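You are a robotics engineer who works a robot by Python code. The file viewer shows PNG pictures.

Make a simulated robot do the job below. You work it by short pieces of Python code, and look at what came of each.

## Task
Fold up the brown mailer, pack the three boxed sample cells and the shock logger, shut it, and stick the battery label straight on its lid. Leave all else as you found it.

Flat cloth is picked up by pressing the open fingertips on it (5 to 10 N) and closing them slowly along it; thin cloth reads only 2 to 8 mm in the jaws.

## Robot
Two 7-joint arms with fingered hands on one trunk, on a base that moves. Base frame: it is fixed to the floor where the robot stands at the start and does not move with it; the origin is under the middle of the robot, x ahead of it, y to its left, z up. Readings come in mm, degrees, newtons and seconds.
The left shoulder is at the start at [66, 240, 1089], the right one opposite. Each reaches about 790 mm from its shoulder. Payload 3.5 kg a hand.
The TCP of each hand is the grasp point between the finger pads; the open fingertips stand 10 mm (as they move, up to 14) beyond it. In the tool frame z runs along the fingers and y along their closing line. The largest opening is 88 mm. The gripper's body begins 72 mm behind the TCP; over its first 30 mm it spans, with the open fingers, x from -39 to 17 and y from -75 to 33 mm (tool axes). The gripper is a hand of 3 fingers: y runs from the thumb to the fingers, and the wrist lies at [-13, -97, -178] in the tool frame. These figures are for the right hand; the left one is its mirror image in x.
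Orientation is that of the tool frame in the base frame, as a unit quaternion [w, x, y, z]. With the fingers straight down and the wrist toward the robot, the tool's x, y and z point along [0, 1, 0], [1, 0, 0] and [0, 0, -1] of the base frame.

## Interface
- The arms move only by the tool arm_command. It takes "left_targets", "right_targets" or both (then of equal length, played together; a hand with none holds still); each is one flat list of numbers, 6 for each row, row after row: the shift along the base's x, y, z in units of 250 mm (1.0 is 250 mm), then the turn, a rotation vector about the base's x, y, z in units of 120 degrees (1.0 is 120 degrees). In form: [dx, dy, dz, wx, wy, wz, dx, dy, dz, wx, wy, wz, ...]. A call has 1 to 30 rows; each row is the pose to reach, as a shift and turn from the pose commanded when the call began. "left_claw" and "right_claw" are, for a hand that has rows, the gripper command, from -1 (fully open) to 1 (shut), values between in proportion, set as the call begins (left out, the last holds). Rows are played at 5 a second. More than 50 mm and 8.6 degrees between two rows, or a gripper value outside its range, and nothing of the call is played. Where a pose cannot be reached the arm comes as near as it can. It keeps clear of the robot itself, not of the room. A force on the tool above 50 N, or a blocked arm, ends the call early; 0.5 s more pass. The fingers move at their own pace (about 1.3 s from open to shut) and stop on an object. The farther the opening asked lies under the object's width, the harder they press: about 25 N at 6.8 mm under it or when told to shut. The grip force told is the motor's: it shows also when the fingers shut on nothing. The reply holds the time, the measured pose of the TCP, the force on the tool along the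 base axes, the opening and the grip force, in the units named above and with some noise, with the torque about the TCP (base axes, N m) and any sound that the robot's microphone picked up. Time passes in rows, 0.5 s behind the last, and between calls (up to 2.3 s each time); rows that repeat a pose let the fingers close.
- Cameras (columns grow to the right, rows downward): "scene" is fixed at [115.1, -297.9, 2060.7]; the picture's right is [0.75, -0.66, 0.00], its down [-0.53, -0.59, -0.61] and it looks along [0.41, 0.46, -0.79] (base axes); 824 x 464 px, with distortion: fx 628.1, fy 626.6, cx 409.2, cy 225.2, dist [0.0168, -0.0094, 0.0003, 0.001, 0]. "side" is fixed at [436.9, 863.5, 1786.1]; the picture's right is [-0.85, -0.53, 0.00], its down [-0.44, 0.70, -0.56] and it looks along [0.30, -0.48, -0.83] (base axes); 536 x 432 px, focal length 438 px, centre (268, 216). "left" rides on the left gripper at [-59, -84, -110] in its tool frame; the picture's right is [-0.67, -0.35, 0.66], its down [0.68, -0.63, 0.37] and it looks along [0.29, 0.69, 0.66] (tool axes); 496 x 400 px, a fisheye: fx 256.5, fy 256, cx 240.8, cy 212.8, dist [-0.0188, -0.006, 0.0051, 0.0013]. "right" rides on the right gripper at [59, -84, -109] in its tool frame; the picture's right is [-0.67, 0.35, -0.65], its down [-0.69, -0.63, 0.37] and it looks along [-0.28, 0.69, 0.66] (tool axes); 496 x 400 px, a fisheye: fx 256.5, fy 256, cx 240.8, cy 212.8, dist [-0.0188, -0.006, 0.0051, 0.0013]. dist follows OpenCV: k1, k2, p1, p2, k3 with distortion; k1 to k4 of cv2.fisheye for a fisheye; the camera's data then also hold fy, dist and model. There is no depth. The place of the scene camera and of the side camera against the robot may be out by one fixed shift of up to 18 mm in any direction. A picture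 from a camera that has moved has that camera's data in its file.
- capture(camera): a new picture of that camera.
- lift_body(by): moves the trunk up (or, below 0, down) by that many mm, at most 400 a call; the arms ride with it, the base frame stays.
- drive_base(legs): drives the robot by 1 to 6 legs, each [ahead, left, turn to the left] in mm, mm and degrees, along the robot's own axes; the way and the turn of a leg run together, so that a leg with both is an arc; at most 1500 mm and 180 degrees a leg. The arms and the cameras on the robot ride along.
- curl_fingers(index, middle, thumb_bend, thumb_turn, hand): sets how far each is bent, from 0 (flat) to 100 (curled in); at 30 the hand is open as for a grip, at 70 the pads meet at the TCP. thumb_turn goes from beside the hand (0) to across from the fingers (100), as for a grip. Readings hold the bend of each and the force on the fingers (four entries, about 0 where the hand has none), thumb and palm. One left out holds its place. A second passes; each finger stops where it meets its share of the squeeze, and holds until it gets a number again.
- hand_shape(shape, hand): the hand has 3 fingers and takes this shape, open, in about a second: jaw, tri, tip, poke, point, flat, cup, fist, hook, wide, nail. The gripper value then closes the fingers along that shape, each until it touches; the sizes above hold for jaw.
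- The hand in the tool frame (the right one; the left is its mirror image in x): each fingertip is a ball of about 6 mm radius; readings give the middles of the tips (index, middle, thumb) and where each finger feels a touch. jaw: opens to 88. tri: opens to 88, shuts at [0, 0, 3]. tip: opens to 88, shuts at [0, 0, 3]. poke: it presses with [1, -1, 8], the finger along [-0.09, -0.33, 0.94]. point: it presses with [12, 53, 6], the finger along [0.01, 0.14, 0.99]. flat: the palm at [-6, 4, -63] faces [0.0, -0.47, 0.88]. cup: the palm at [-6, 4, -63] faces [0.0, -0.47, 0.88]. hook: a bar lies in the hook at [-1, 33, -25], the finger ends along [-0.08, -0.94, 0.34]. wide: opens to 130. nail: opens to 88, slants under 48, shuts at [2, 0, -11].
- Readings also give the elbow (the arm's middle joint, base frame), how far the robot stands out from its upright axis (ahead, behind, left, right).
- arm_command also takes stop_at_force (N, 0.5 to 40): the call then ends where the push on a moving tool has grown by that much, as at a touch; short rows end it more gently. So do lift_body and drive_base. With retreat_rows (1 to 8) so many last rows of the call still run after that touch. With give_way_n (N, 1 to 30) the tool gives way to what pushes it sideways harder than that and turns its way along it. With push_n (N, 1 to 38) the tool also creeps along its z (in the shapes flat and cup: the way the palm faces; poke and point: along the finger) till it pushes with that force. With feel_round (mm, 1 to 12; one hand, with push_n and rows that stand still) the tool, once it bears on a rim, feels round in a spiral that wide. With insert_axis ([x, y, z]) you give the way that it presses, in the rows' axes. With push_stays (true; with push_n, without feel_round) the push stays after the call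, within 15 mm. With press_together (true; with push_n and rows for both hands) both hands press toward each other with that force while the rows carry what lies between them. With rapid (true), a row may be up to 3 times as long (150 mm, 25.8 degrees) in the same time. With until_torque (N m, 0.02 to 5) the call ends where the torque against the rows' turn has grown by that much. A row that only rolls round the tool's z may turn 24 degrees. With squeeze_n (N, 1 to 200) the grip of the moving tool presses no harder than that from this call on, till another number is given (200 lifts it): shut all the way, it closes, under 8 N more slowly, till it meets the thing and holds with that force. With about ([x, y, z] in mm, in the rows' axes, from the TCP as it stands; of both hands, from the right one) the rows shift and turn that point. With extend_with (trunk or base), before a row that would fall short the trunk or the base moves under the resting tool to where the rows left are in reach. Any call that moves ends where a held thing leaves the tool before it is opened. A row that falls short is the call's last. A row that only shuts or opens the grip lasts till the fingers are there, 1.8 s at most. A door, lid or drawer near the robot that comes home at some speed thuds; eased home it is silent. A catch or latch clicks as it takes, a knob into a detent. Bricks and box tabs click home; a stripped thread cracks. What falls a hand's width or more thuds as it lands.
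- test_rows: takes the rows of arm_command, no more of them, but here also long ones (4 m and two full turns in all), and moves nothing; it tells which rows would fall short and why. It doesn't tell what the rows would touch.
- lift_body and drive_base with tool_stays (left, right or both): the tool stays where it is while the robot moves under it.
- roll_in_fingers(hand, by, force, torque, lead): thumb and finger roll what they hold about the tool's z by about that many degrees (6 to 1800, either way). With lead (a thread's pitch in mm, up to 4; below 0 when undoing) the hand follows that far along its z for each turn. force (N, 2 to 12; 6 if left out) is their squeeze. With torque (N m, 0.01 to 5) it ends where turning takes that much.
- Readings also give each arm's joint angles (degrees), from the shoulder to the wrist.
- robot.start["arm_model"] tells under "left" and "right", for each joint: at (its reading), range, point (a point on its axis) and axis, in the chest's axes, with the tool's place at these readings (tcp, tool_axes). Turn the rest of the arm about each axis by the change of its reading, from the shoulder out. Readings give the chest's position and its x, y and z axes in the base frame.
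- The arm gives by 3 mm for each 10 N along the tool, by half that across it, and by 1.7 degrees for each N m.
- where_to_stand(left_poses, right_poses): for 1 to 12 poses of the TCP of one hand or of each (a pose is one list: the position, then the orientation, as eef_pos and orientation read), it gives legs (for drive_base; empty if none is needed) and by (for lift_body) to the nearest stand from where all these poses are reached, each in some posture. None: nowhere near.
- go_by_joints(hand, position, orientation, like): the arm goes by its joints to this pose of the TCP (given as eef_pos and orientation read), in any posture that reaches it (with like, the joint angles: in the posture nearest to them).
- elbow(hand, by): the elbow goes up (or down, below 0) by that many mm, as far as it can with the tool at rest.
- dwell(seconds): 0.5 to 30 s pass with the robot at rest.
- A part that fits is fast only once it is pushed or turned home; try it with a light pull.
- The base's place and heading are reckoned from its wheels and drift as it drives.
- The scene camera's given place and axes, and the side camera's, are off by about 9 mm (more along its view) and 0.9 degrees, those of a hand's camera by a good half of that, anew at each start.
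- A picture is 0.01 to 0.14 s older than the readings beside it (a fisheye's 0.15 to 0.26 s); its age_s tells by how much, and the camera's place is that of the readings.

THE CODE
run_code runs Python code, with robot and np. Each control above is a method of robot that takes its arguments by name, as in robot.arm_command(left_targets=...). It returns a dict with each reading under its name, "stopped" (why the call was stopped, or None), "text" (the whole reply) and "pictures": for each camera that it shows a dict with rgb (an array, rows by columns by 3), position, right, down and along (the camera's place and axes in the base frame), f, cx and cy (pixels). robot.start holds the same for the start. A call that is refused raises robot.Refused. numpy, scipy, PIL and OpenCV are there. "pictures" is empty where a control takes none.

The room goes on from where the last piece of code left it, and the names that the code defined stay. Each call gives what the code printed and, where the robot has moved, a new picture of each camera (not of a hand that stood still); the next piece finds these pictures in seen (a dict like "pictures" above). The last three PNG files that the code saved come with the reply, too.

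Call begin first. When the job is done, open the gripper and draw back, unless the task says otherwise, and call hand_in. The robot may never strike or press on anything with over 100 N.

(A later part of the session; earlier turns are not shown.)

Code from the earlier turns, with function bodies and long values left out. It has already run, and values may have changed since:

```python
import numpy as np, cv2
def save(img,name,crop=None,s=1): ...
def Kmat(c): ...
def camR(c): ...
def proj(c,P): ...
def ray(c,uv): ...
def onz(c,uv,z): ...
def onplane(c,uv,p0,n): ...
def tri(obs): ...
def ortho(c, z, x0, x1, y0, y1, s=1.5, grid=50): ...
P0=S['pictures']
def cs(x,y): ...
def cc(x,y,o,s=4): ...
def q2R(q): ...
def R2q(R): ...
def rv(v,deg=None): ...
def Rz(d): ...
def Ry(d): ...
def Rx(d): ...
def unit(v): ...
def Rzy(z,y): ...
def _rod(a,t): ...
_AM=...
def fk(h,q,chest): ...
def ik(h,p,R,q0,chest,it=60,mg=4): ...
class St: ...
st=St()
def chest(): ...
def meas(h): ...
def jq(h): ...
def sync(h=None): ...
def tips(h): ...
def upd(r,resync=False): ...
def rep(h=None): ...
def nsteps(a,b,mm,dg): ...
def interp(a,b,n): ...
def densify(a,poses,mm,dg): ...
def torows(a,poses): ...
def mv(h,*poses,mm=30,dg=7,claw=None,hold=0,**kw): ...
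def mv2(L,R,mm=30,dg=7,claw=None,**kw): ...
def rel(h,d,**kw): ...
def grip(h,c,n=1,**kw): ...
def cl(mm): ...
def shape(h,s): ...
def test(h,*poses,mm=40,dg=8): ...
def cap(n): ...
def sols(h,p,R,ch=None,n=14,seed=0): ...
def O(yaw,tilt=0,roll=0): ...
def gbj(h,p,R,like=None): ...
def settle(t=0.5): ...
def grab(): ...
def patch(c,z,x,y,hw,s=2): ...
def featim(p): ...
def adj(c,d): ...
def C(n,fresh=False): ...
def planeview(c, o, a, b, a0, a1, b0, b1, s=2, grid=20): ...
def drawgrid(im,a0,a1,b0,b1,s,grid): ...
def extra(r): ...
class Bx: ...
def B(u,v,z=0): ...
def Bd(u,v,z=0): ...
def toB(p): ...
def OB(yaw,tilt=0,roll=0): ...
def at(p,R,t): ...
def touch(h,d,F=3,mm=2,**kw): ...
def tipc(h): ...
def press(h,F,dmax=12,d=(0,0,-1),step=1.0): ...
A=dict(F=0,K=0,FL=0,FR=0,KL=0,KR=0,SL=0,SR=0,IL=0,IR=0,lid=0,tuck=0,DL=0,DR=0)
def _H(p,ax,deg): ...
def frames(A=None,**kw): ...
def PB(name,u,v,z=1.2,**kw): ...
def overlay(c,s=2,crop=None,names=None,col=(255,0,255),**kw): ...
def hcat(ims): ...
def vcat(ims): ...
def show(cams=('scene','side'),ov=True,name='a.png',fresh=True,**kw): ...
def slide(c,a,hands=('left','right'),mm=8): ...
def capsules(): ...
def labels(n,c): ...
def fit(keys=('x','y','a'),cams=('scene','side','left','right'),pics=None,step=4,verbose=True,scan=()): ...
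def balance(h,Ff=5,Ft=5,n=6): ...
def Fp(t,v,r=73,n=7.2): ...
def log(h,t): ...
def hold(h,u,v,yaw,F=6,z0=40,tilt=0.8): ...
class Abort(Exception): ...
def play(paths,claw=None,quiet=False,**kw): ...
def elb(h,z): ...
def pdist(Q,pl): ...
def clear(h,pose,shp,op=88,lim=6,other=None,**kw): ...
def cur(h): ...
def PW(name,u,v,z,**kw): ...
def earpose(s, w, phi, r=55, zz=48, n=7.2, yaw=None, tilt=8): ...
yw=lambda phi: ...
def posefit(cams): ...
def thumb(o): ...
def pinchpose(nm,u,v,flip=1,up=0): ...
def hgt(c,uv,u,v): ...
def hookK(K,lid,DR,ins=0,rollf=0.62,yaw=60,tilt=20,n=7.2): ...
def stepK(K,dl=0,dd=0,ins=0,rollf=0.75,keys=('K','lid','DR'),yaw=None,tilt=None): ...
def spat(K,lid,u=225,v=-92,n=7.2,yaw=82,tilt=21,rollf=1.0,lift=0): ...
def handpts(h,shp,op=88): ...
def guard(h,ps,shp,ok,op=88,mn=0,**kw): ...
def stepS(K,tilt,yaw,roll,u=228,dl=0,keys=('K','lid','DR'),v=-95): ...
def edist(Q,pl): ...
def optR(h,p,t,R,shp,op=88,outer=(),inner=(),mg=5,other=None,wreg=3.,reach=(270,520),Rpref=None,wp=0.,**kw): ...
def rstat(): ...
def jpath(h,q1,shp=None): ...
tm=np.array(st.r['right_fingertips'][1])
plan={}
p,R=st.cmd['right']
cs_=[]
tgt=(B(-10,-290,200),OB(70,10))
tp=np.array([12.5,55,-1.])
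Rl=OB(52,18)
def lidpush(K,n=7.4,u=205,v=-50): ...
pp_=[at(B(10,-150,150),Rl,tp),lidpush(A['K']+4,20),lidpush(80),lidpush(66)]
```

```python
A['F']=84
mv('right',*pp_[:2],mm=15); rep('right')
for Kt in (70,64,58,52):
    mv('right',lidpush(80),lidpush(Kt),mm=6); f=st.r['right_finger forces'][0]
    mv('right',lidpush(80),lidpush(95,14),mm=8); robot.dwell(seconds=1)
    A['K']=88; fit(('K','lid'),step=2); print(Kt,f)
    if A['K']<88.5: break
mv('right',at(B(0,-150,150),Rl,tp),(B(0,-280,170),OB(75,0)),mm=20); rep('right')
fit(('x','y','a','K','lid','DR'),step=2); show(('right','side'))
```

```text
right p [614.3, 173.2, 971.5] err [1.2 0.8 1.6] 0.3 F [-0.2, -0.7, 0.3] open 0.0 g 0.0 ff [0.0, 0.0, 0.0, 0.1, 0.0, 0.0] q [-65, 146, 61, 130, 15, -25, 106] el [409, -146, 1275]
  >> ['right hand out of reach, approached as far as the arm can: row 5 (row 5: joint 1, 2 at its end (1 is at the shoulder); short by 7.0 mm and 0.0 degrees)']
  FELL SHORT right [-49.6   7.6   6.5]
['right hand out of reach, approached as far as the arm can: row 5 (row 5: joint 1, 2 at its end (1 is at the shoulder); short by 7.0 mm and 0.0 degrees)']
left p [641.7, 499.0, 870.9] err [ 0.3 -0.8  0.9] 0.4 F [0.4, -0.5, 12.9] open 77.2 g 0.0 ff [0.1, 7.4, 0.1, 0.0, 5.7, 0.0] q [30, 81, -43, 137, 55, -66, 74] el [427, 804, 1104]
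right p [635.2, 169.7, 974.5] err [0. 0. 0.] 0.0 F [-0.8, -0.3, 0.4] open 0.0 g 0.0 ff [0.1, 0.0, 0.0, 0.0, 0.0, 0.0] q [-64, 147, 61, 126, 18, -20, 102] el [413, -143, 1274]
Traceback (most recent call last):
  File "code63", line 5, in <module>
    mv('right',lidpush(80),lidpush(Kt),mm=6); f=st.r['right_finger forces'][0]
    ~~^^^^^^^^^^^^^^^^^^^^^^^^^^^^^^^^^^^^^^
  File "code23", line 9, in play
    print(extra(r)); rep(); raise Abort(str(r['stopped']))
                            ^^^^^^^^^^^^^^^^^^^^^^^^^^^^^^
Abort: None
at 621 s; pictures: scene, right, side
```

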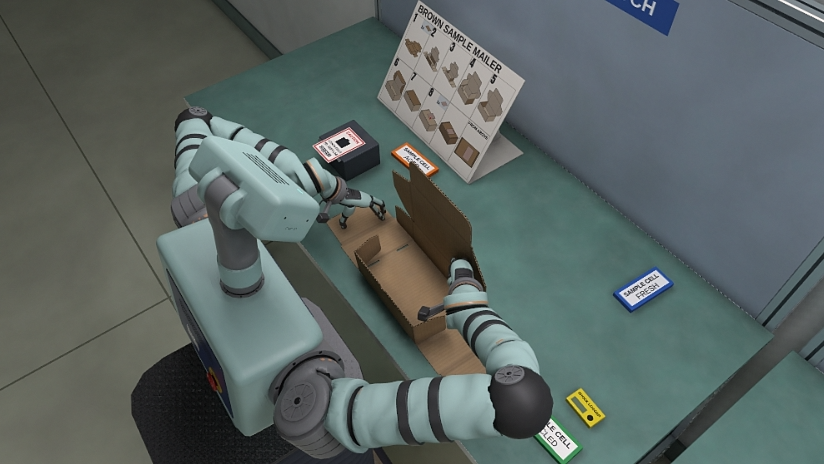

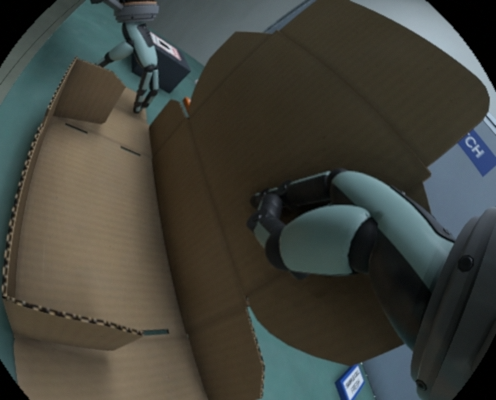

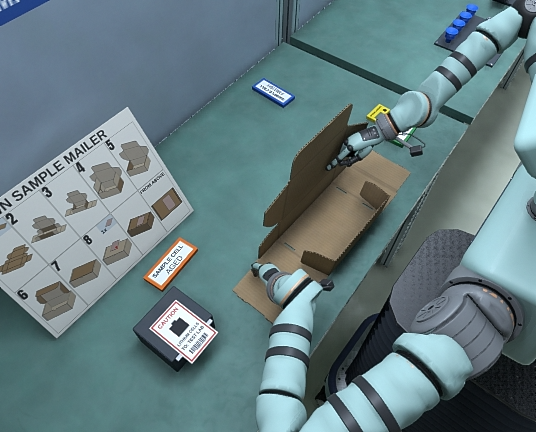

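```python
def margin(h,q): return float(np.min(np.minimum(q-_AM[h]['rng'][:,0],_AM[h]['rng'][:,1]-q)))
def repose(h,p,R,ez=1100,br=None,go=True,n=24,minc=35):
    best=None
    for q,pts in sols(h,p,R,n=n):
        if br and np.sign(q[4])!=br: continue
        if not(10<q[0]<115 and 15<q[1]<100 and q[2]<10): continue
        m=np.minimum(q-_AM[h]['rng'][:,0],_AM[h]['rng'][:,1]-q); m[3]+=40
        sc=min(m.min(),50)-abs(pts[3][2]-ez)*0.15
        if best is None or sc>best[0]: best=(sc,q,pts)
    jp=jpath(h,best[1]); print(h,'repose',np.round(best[1]).astype(int),np.round(best[2][3]),jp)
    if jp[0][1]<minc or jp[1]<960: raise Abort('joint path too near')
    if go: gbj(h,p,R,like=best[1]); settle(); rep(h)
    return best[1]
mv('right',at(B(0,-150,160),Rl,tp),(B(-20,-290,230),OB(55,5)),mm=20); rep('right')
repose('right',B(-20,-290,230),OB(45,0),br=1)
```

```text
right p [546.8, -13.5, 1091.6] err [-0.8 -2.1  0.6] 0.3 F [-0.2, 0.7, -0.5] open 0.0 g 0.0 ff [0.1, 0.0, 0.1, 0.0, 0.0, 0.1] q [16, 147, -19, 129, 0, 38, 92] el [230, -116, 1401]
Traceback (most recent call last):
  File "code64", line 16, in <module>
    repose('right',B(-20,-290,230),OB(45,0),br=1)
    ~~~~~~^^^^^^^^^^^^^^^^^^^^^^^^^^^^^^^^^^^^^^^
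  File "code64", line 11, in repose
    jp=jpath(h,best[1]); print(h,'repose',np.round(best[1]).astype(int),np.round(best[2][3]),jp)
               ~~~~^^^
TypeError: 'NoneType' object is not subscriptable
at 626 s; pictures: scene, right, side
```

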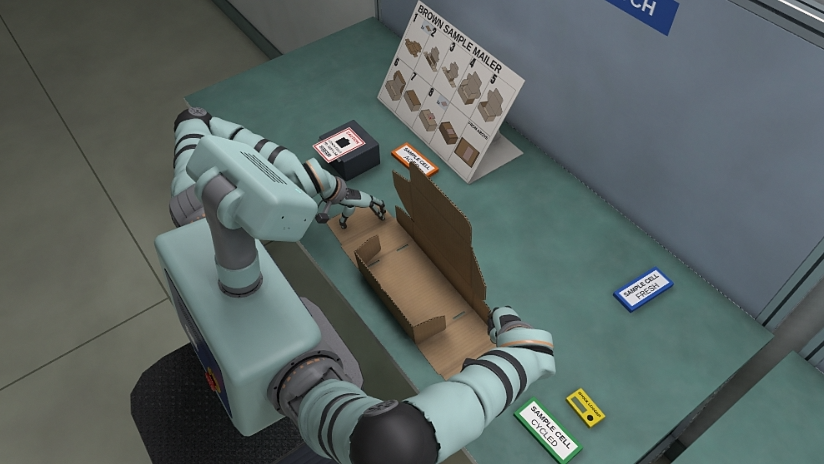

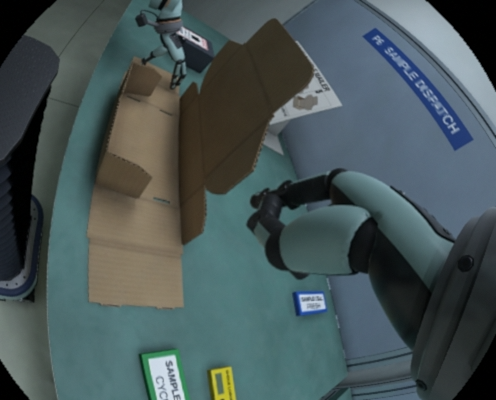

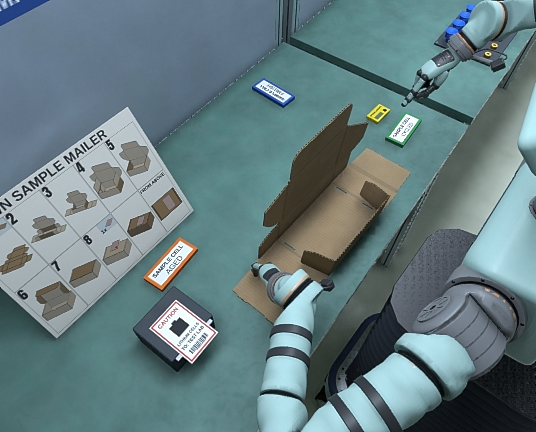

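```python
def chest_at(dx,hz,dy=0):
    x,y,hd=st.r['robot x, y, heading']; cx=np.interp(hz,[1094,1160,1210,1280,1380],[38.5,14,-5,-17,-20]); pt=np.interp(hz,[1094,1160,1210,1280,1380],[12,7.4,4.6,1.7,0])
    return (np.array([x,y,0])+Rz(hd)@np.array([dx+cx,dy,hz]),(Rz(hd)@Ry(pt)).T)
def bestq(h,ps,ch):
    out=[]
    for q0 in ([45,55,-35,100,100,-80,0],[30,35,-10,90,110,-100,-20],[65,55,-65,90,100,-60,-20]):
        q,e,pts=ik(h,ps[0],ps[1],q0,ch,it=40,mg=0)
        if e<1 and pts[3][2]>980:
            m=np.minimum(q-_AM[h]['rng'][:,0],_AM[h]['rng'][:,1]-q); out.append((int(m.min()),int(m.argmin())+1))
    return max(out) if out else None
keyp=[at(B(88,-173,35),OB(112,20),tp),at(B(25,-90,35),OB(90,15),tp),(B(0,-265,25),OB(90,20)),(B(0,-250,25),OB(60,20)),(B(0,-140,150),OB(90,0)),(B(0,-115,40),OB(90,0)),(B(0,-115,40),OB(90,-25)),(B(-76,0,60),OB(0,0)),lidpush(70)]
for dx in (0,-50,-100):
    for hz in (1160,1220,1290):
        print(dx,hz,[bestq('right',p_,chest_at(dx,hz)) for p_ in keyp])
```

```text
0 1160 [(18, 5), (37, 4), (24, 5), (19, 4), (22, 4), (25, 4), (29, 4), None, (23, 4)]
0 1220 [(29, 5), (49, 5), (35, 5), (30, 4), (27, 4), (35, 4), (38, 4), (7, 6), (32, 4)]
0 1290 [None, (50, 5), (41, 5), (44, 4), (34, 4), (46, 4), (48, 4), (31, 2), (42, 4)]
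-50 1160 [(22, 5), (43, 5), (23, 5), (28, 4), (34, 4), (37, 4), (41, 4), (9, 7), (35, 4)]
-50 1220 [None, (46, 2), (36, 5), (40, 4), (40, 4), (48, 4), (50, 4), (26, 6), (44, 4)]
-50 1290 [None, (46, 5), (42, 5), (53, 4), (47, 4), (56, 2), (57, 2), (37, 4), (54, 4)]
-100 1160 [None, (40, 5), (22, 5), (39, 4), (38, 5), (50, 4), (53, 5), (27, 7), (48, 4)]
-100 1220 [None, (43, 2), (36, 5), (51, 4), (47, 5), (56, 5), (54, 5), (36, 4), (57, 4)]
-100 1290 [None, (38, 4), (44, 5), (53, 5), (50, 2), (51, 2), (51, 2), (38, 2), (61, 2)]
at 626 s; pictures: none, as the robot has not moved
```

```python
mv('left',(st.cmd['left'][0]+[0,0,50],None),(B(0,260,110),OB(-35)))
r=upd(robot.lift_body(by=75)); settle(1); print(chest(),extra(r))
repose('right',B(10,-290,220),OB(45,0),br=1)
rep('left')
```

```text
([208.1, 304.1, 1232.0], [[0.9909, -0.1202, -0.06], [0.1204, 0.9927, -0.0003], [0.0596, -0.0069, 0.9982]]) []
right repose [  24   55    5  126  113 -113   36] [ 307. -192. 1084.] (('index2-DR', 67.3, 1083), 1083)
right p [578.5, -15.0, 1080.7] err [0. 0. 0.] 0.0 F [-0.2, 0.9, -0.2] open 0.0 g 0.1 ff [0.0, 0.0, 0.1, 0.0, 0.0, 0.0] q [23, 60, 3, 126, 112, -106, 34] el [296, -203, 1104]
left p [647.3, 529.6, 1041.5] err [0. 0. 0.] 0.0 F [-1.1, 0.6, -0.2] open 86.6 g 0.1 ff [0.0, 0.0, 0.0, 0.1, 0.0, 0.1] q [37, 94, -38, 129, 96, -54, 29] el [395, 816, 1261]
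at 636 s; pictures: scene, right, left, side
```

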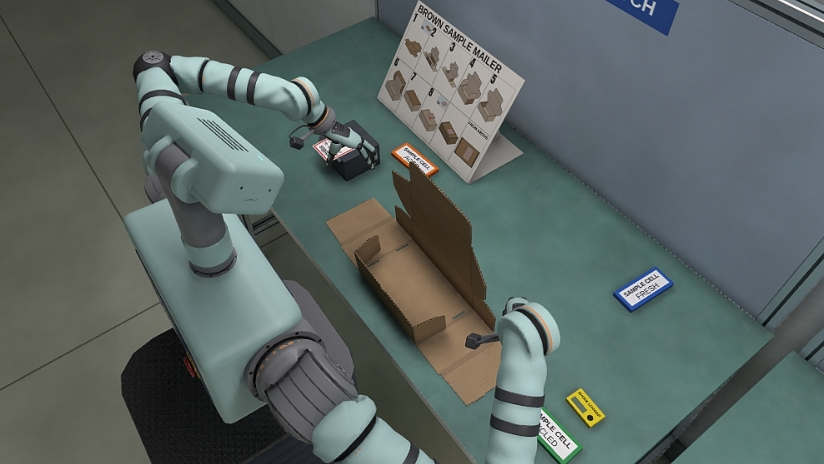

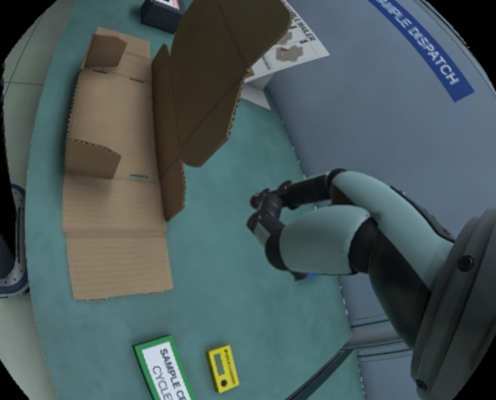

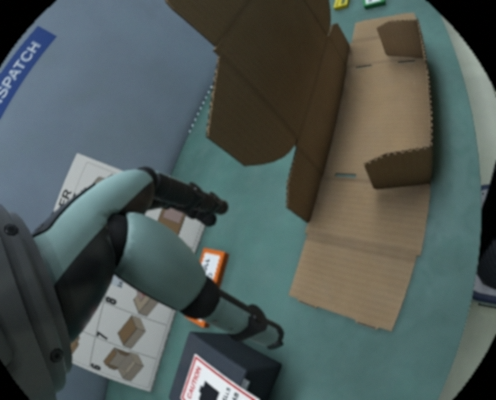

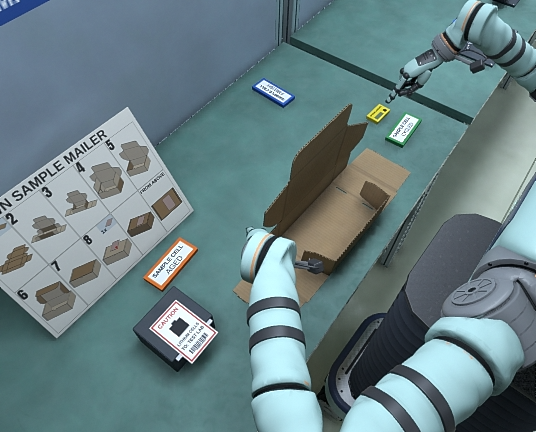

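```python
def pathclear(h,poses,shp=None,op=None,lim=4,start=None,**kw):
    out={}
    for ps in densify(start or st.cmd[h],poses,12,6):
        for k,v in clear(h,ps,shp or st.r[h+'_shape'],op=st.r[h+'_opening'] if op is None else op,lim=lim,other=cur('left' if h=='right' else 'right'),**kw).items(): out[k]=min(out.get(k,99),v)
    return out
def smv(h,*poses,ok=(),mn=2,**kw):
    c_=pathclear(h,poses); bad={k:v for k,v in c_.items() if v<mn and not any(o in k for o in ok)}
    if bad: raise Abort('path '+str(bad))
    return mv(h,*poses,**kw)
fit(('x','y','a','K','lid','DR'),step=2)
smv('left',(B(-15,200,140),OB(-60)),(B(-12,35,125),OB(-85)),(B(-12,35,40),OB(-85,0.8)))
hold('left',-12,35,-85,6); rep('left')
pp_=[at(B(0,-170,160),Rl,tp),lidpush(A['K']+4,20)]
print(test('right',*pp_,lidpush(60)))
smv('right',*pp_,mm=15); rep('right')
for Kt in (70,64,58,52):
    mv('right',lidpush(80),lidpush(Kt),mm=6); f=st.r['right_finger forces'][0]
    mv('right',lidpush(80),lidpush(95,14),mm=8); robot.dwell(seconds=1)
    A['K']=88; fit(('K',),step=2); print(Kt,f)
    if A['K']<88.5: break
smv('right',at(B(0,-170,150),Rl,tp),(B(0,-280,170),OB(70,0)),mm=20); rep('right')
fit(('x','y','a','K','lid','DR'),step=2); show(('right','side'))
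```

```text
fit {'x': 609.3, 'y': 272.0, 'a': -7.6, 'K': 92.9, 'lid': 1.2, 'DR': 17.6}
left hold [0.0, 6.3, 0.1, 0.0, 5.3, 0.1] [2.4, 0.0, 12.5]
left p [601.2, 310.0, 871.7] err [-0.8  1.7  5.6] 0.4 F [2.4, 0.0, 12.5] open 80.8 g 0.0 ff [0.0, 6.3, 0.1, 0.0, 5.3, 0.1] q [43, 43, -58, 106, 90, -62, -11] el [501, 671, 1072]
every row is in reach
right fingertips at the last pose, as now bent (base frame): [[732.0, 200.0, 973.0], [696.0, 139.0, 1004.0], [709.0, 182.0, 989.0]]
right p [614.8, 171.9, 970.7] err [ 0.6 -0.1  0.8] 0.3 F [0.1, -0.9, -0.1] open 0.0 g 0.0 ff [0.0, 0.0, 0.0, 0.1, 0.0, 0.0] q [14, 16, -13, 126, 68, -92, 11] el [294, -22, 950]
fit {'K': 77.1}
70 0.1
right p [572.5, -7.3, 1031.6] err [ 0.2 -1.8  0.6] 0.3 F [0.7, -0.1, 0.3] open 0.1 g 0.0 ff [0.0, 0.0, 0.0, 0.0, 0.0, 0.0] q [21, 55, -1, 118, 121, -108, 4] el [299, -190, 1079]
fit {'x': 609.0, 'y': 272.0, 'a': -7.6, 'K': 77.1, 'lid': 1.2, 'DR': 18.4}
at 665 s; pictures: scene, right, left, side, a.png
```

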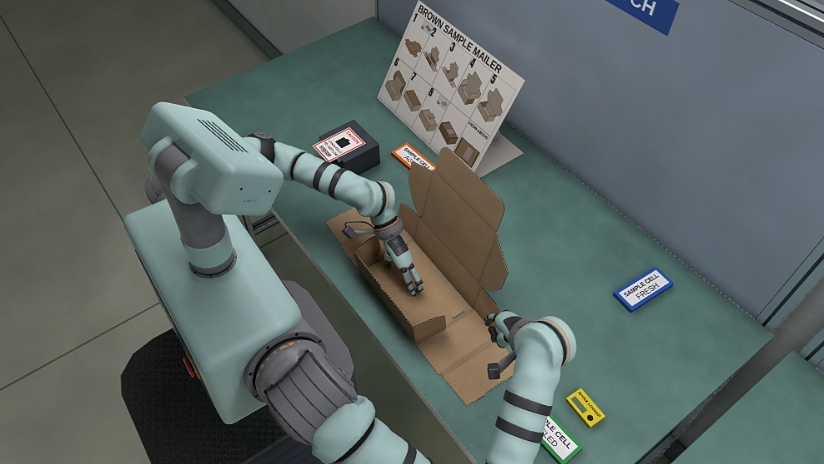

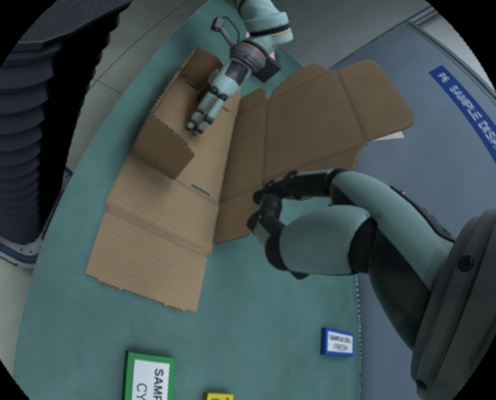

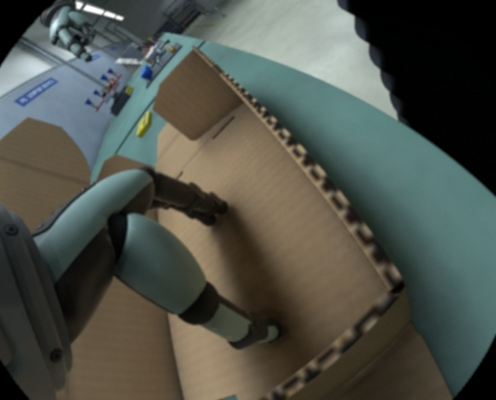

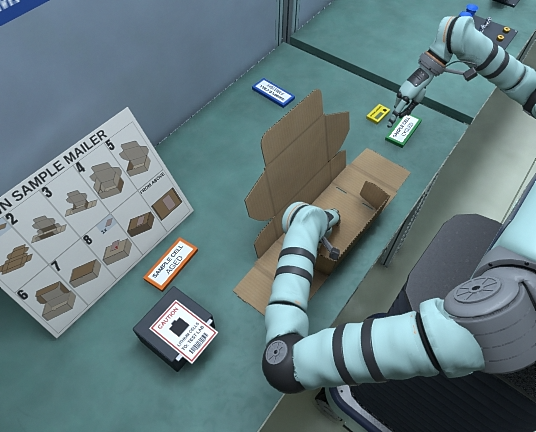

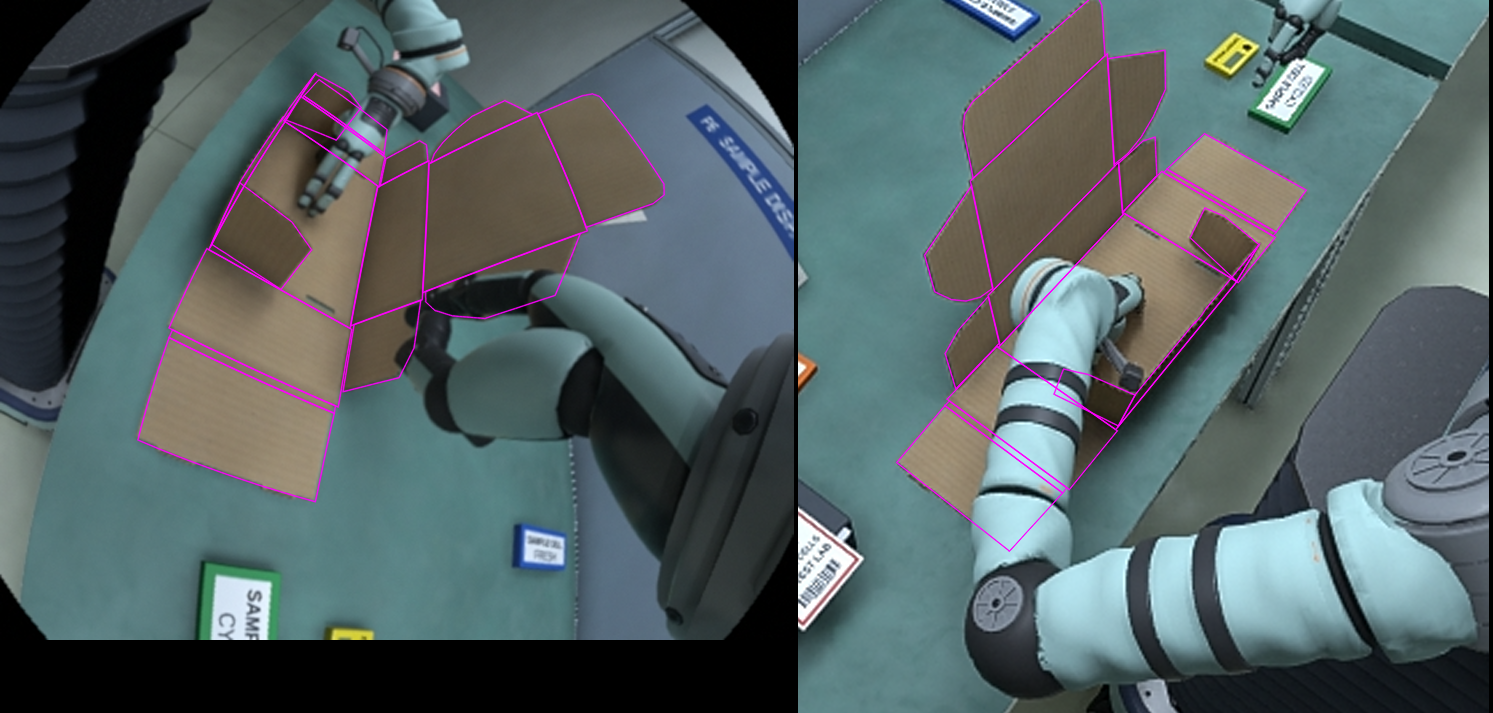

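```python
smv('left',(st.cmd['left'][0]+[0,0,45],None),(B(-12,35,130),OB(-85)),(B(-5,215,135),OB(-45)),(B(5,232,60),OB(-20)),ok=('2-base','2-table'))
hold('left',5,232,-20,7); fit(('x','y','a','K'),step=2)
R=OB(105,25); plan={}; Kp=A['K']
for K in (77,88,98,107,115):
    p=PW('lid',190,-99,1.2-7.4,K=K,lid=2)
    R,cst=optR('right',p,tp,R,'point',outer=('lid','DR','KR','K'),K=K,lid=2,reach=(270,525)); plan[K]=at(p,R,tp)
    print(K,round(cst),np.round(toB(p+R@(np.array([-13,-97,-178])-tp))),clear('right',plan[K],'point',lim=2,K=K,lid=2))
R=plan[77][1]; ap=[at(B(90,-235,150),R,tp),at(PW('lid',190,-215,-22),R,tp),at(PW('lid',190,-99,-20),R,tp)]
print(pathclear('right',ap)); print(test('right',*ap,*plan.values()))
```

```text
left hold [0.0, 6.1, 0.0, 0.0, 7.7, 0.0] [-2.5, 2.3, 12.8]
fit {'x': 609.0, 'y': 272.5, 'a': -7.9, 'K': 77.1}
77 10 [ 142. -310.  208.] {'index1-lid': 0.1, 'index2-lid': 0.6, 'index1-DR': 0.1, 'index2-DR': 0.6}
88 0 [ 121. -310.  212.] {'index1-lid': 1.2, 'index2-lid': 0.5, 'index1-DR': 1.2, 'index2-DR': 1.7}
98 0 [ 101. -310.  212.] {'index2-lid': 0.2}
107 0 [  83. -310.  209.] {'index2-lid': -0.0}
115 0 [  68. -310.  205.] {'index2-lid': -0.2, 'index2-DR': 1.9}
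{}
every row is in reach
right fingertips at the last pose, as now bent (base frame): [[627.0, 167.0, 967.0], [639.0, 92.0, 985.0], [622.0, 135.0, 976.0]]
at 680 s; pictures: scene, left, side
```

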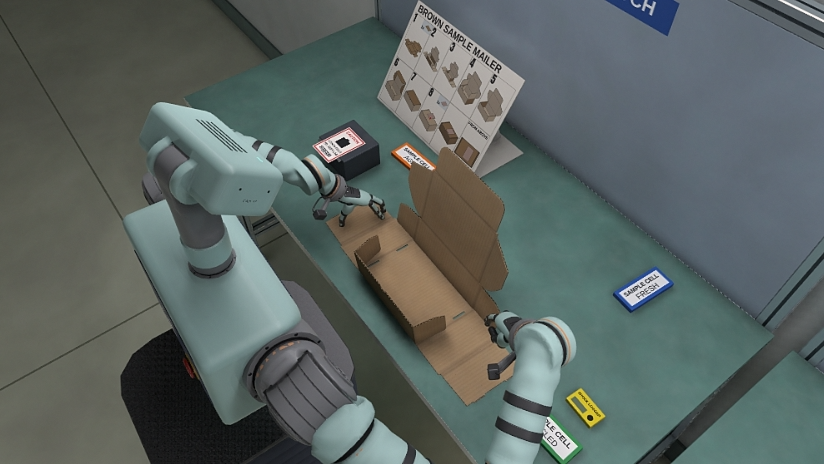

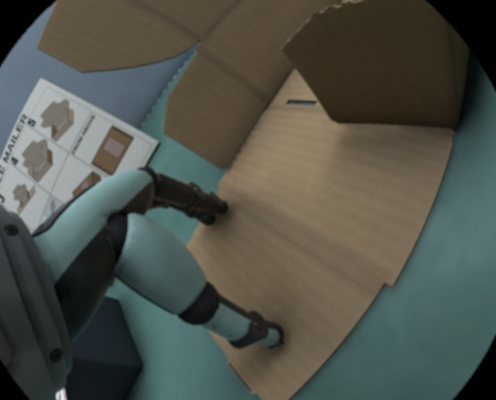

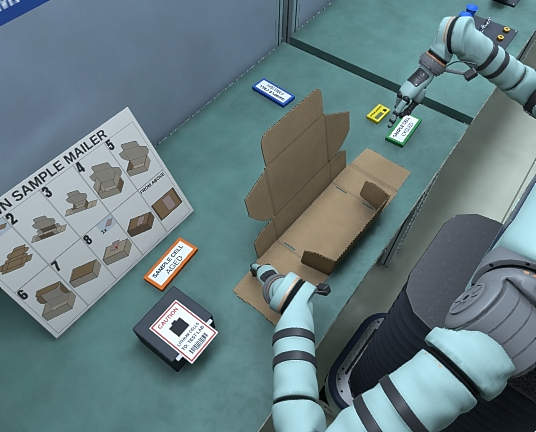

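```python
smv('right',*ap,mm=15); rep('right')
mv('right',*plan.values(),mm=6); rstat(); A['K']=114; fit(('K','lid'),step=2)
mv('right',plan[107],plan[98],plan[88],plan[77],mm=6); robot.dwell(seconds=2)
A['K']=88; fit(('x','y','a','K','lid'),step=2)
```

```text
right p [714.3, 106.7, 945.3] err [-4.3 -0.3  0.5] 0.2 F [0.3, 1.2, 0.5] open 0.1 g 0.1 ff [0.0, 0.0, 0.0, 0.0, 0.0, 0.1] q [43, 24, -8, 64, 123, -108, -36] el [431, -55, 1039]
   [0.8, 0.1, 0.0, 0.0, 0.0, 0.0] [1.2, -0.8, 0.5] [0.0, 5.9, 0.0, 0.0, 8.4, 0.1] [-1.6, 0.4, 14.2] [  27.   27.   -8.   92.  122. -106.  -26.] [356. -76. 999.]
fit {'K': 114.4, 'lid': 0.9}
fit {'x': 608.5, 'y': 271.5, 'a': -8.2, 'K': 91.0, 'lid': 2.0}
at 698 s; pictures: scene, right, side
```

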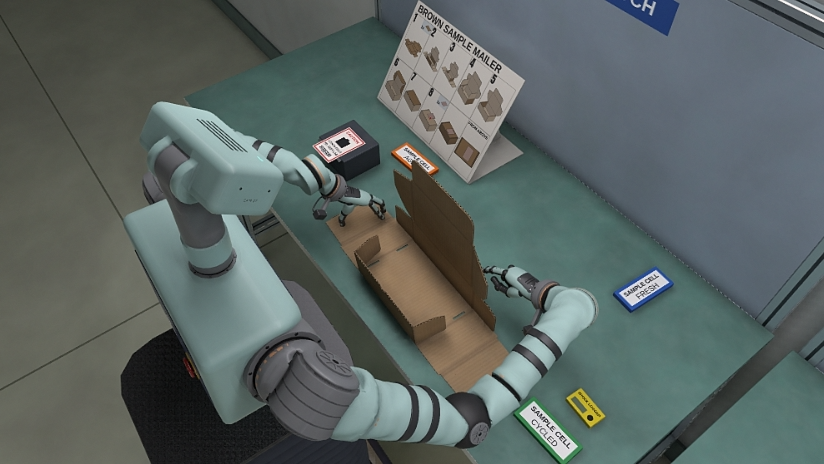

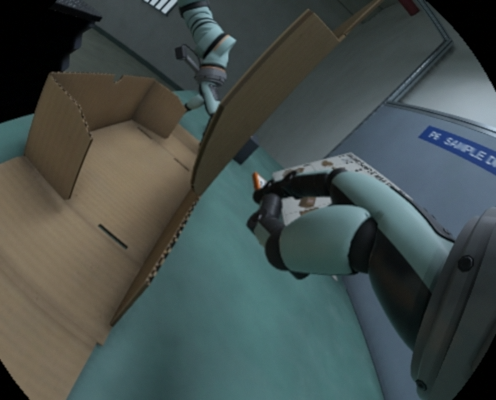

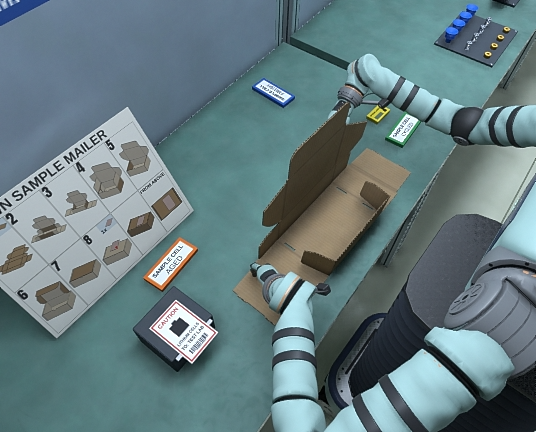

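```python
def planear(h,R0_,phis,Kq):
    s=1 if h=='left' else -1; nm='K'+('L' if s>0 else 'R'); t=tp*[-s,1,1]; R=R0_; out={}
    for phi in phis:
        kw={nm:phi,'K':Kq}; p=PW(nm,76+24,s*(115+57),1.2-7.2,**kw)
        R,cst=optR(h,p,t,R,'point',outer=(nm,),reach=(270,525),Rpref=OB(-s*(105-phi*0.15),22),wp=1.5,**kw); out[phi]=at(p,R,t)
        print(phi,round(cst),np.round(toB(p+R@(np.array([13*s,-97,-178])-t))),clear(h,out[phi],'point',lim=2,**kw))
    return out
plan=planear('right',OB(105,25),(0,15,30,45,60,75,90,105,120),92)
R=plan[0][1]; p0=plan[0][0]+R@tp
ap=[at(PW('lid',190,-160,-30),R,tp),at(p0+Bd(18,-15,25),R,tp),at(p0+Bd(10,0,0),R,tp)]
print(pathclear('right',ap)); print(test('right',*ap,*plan.values()))
```

```text
0 8 [ 120. -365.  154.] {'index1-KR': 1.4, 'index2-KR': 1.2}
15 1 [ 114. -367.  147.] {'index2-KR': 1.7}
30 0 [ 105. -365.  141.] {}
45 0 [  93. -359.  138.] {}
60 0 [  81. -350.  135.] {}
75 0 [  69. -339.  133.] {}
90 0 [  60. -326.  132.] {'index2-KR': 1.9}
105 0 [  54. -312.  131.] {'index2-KR': 1.7}
120 0 [  51. -299.  131.] {'index2-KR': 1.3}
{}
every row is in reach
right fingertips at the last pose, as now bent (base frame): [[616.0, 174.0, 883.0], [627.0, 100.0, 906.0], [610.0, 141.0, 893.0]]
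at 700 s; pictures: scene, side
```

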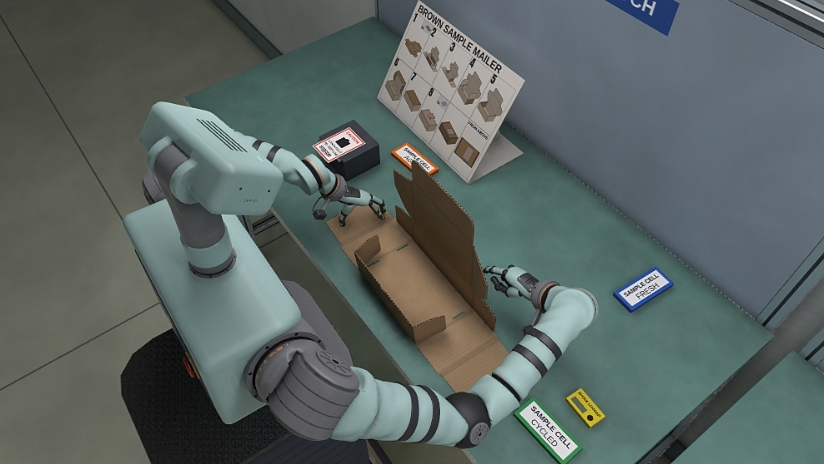

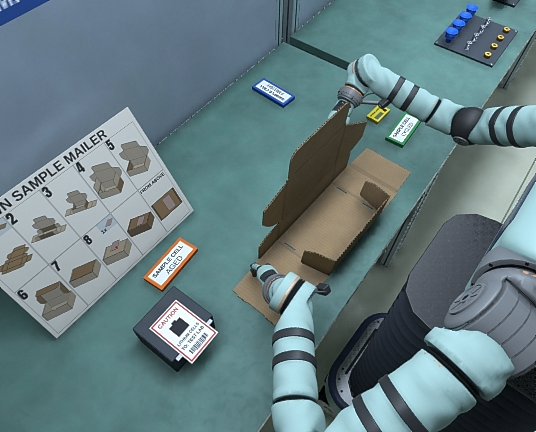

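```python
smv('right',*ap,mm=12); rep('right')
for grp in ((0,15,30),(45,60),(75,90),(105,120)):
    mv('right',*[plan[k] for k in grp],mm=6); rstat()
    if np.linalg.norm(st.r['right_contact_force'])>6: raise Abort('force')
mv('right',plan[105],plan[90],plan[75],mm=8); A['KR']=84
p,R=st.cmd['right']; smv('right',(p+Bd(0,-35,10),None),(p+Bd(-10,-70,70),None),(B(0,-270,160),OB(70,0)),mm=20,ok=('KR',))
fit(('x','y','a','K','lid'),step=2); show(('right','scene'))
```

```text
right p [685.4, 35.9, 872.3] err [-1.2  0.9  1.4] 0.4 F [-0.2, -0.5, 0.6] open 0.1 g 0.0 ff [0.0, 0.1, 0.0, 0.1, 0.0, 0.1] q [36, 26, -4, 63, 118, -113, -54] el [399, -72, 1018]
   [1.3, 0.0, 0.0, 0.0, 0.0, 0.0] [1.5, -0.6, 0.2] [0.0, 6.4, 0.0, 0.0, 7.9, 0.0] [-2.7, 2.2, 15.3] [  30.   27.   -5.   69.  124. -116.  -51.] [ 371.  -77. 1005.]
   [1.0, 0.0, 0.0, 0.0, 0.0, 0.0] [1.1, -1.6, 0.0] [0.1, 5.9, 0.1, 0.0, 7.9, 0.0] [-1.6, 2.9, 13.9] [  25.   26.   -6.   77.  122. -113.  -48.] [351. -71. 992.]
   [0.9, 0.0, 0.0, 0.0, 0.1, 0.0] [0.0, -0.5, -0.5] [0.0, 5.0, 0.0, 0.0, 9.0, 0.0] [-1.4, 2.4, 13.7] [  22.   22.   -5.   83.  118. -110.  -45.] [333. -60. 973.]
   [1.0, 0.0, 0.1, 0.1, 0.1, 0.0] [0.0, -0.7, -0.6] [0.0, 6.9, 0.1, 0.0, 7.7, 0.0] [-2.2, 2.2, 14.1] [  20.   19.   -6.   86.  111. -104.  -43.] [330. -41. 966.]
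fit {'x': 610.0, 'y': 271.5, 'a': -7.9, 'K': 87.6, 'lid': 0.9}
at 720 s; pictures: scene, right, side, a.png
```

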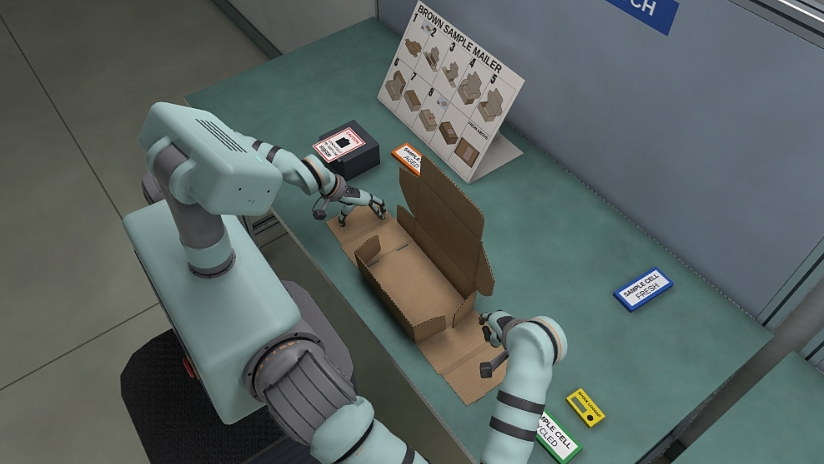

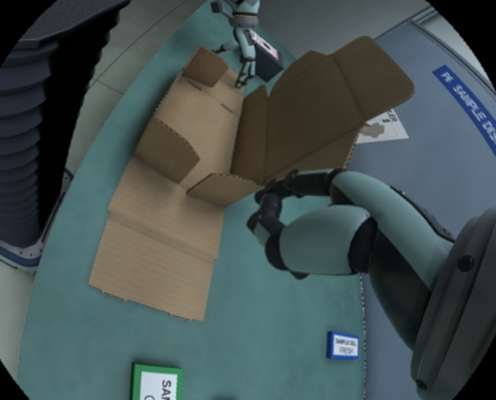

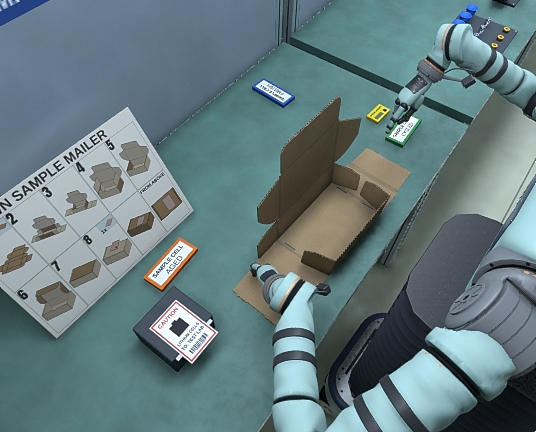

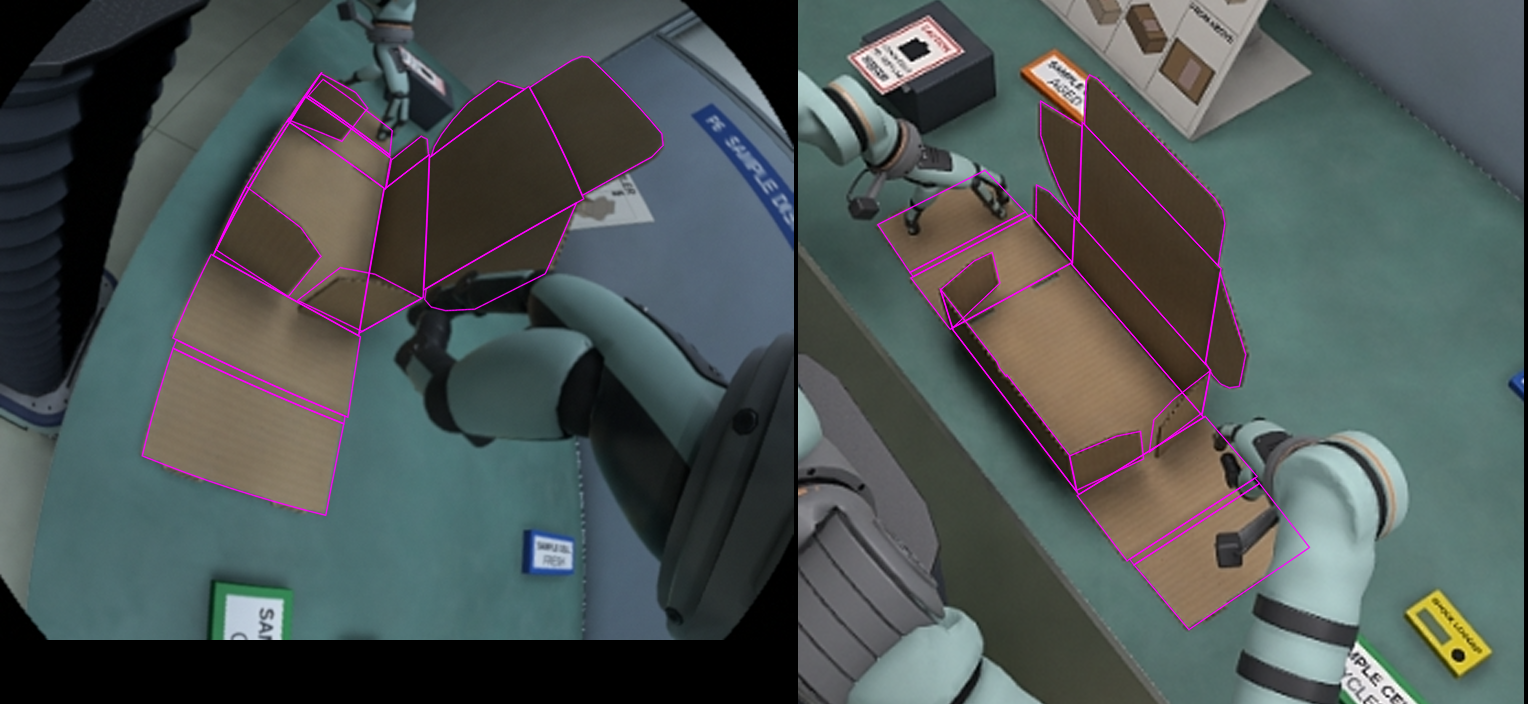

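```python
A['KR']=79
save(hcat([cv2.resize(P0['scene']['rgb'][110:190,305:445],None,fx=6,fy=6,interpolation=cv2.INTER_CUBIC),cv2.resize(P0['side']['rgb'][230:380,125:225],None,fx=6,fy=6,interpolation=cv2.INTER_CUBIC)]),'a.png')
save(hcat([cv2.resize(P0['scene']['rgb'][255:464,505:685],None,fx=4,fy=4,interpolation=cv2.INTER_CUBIC),cv2.resize(P0['side']['rgb'][70:155,245:430],None,fx=4,fy=4,interpolation=cv2.INTER_CUBIC)]),'b.png')
```

```text
at 720 s; pictures: a.png, b.png
```

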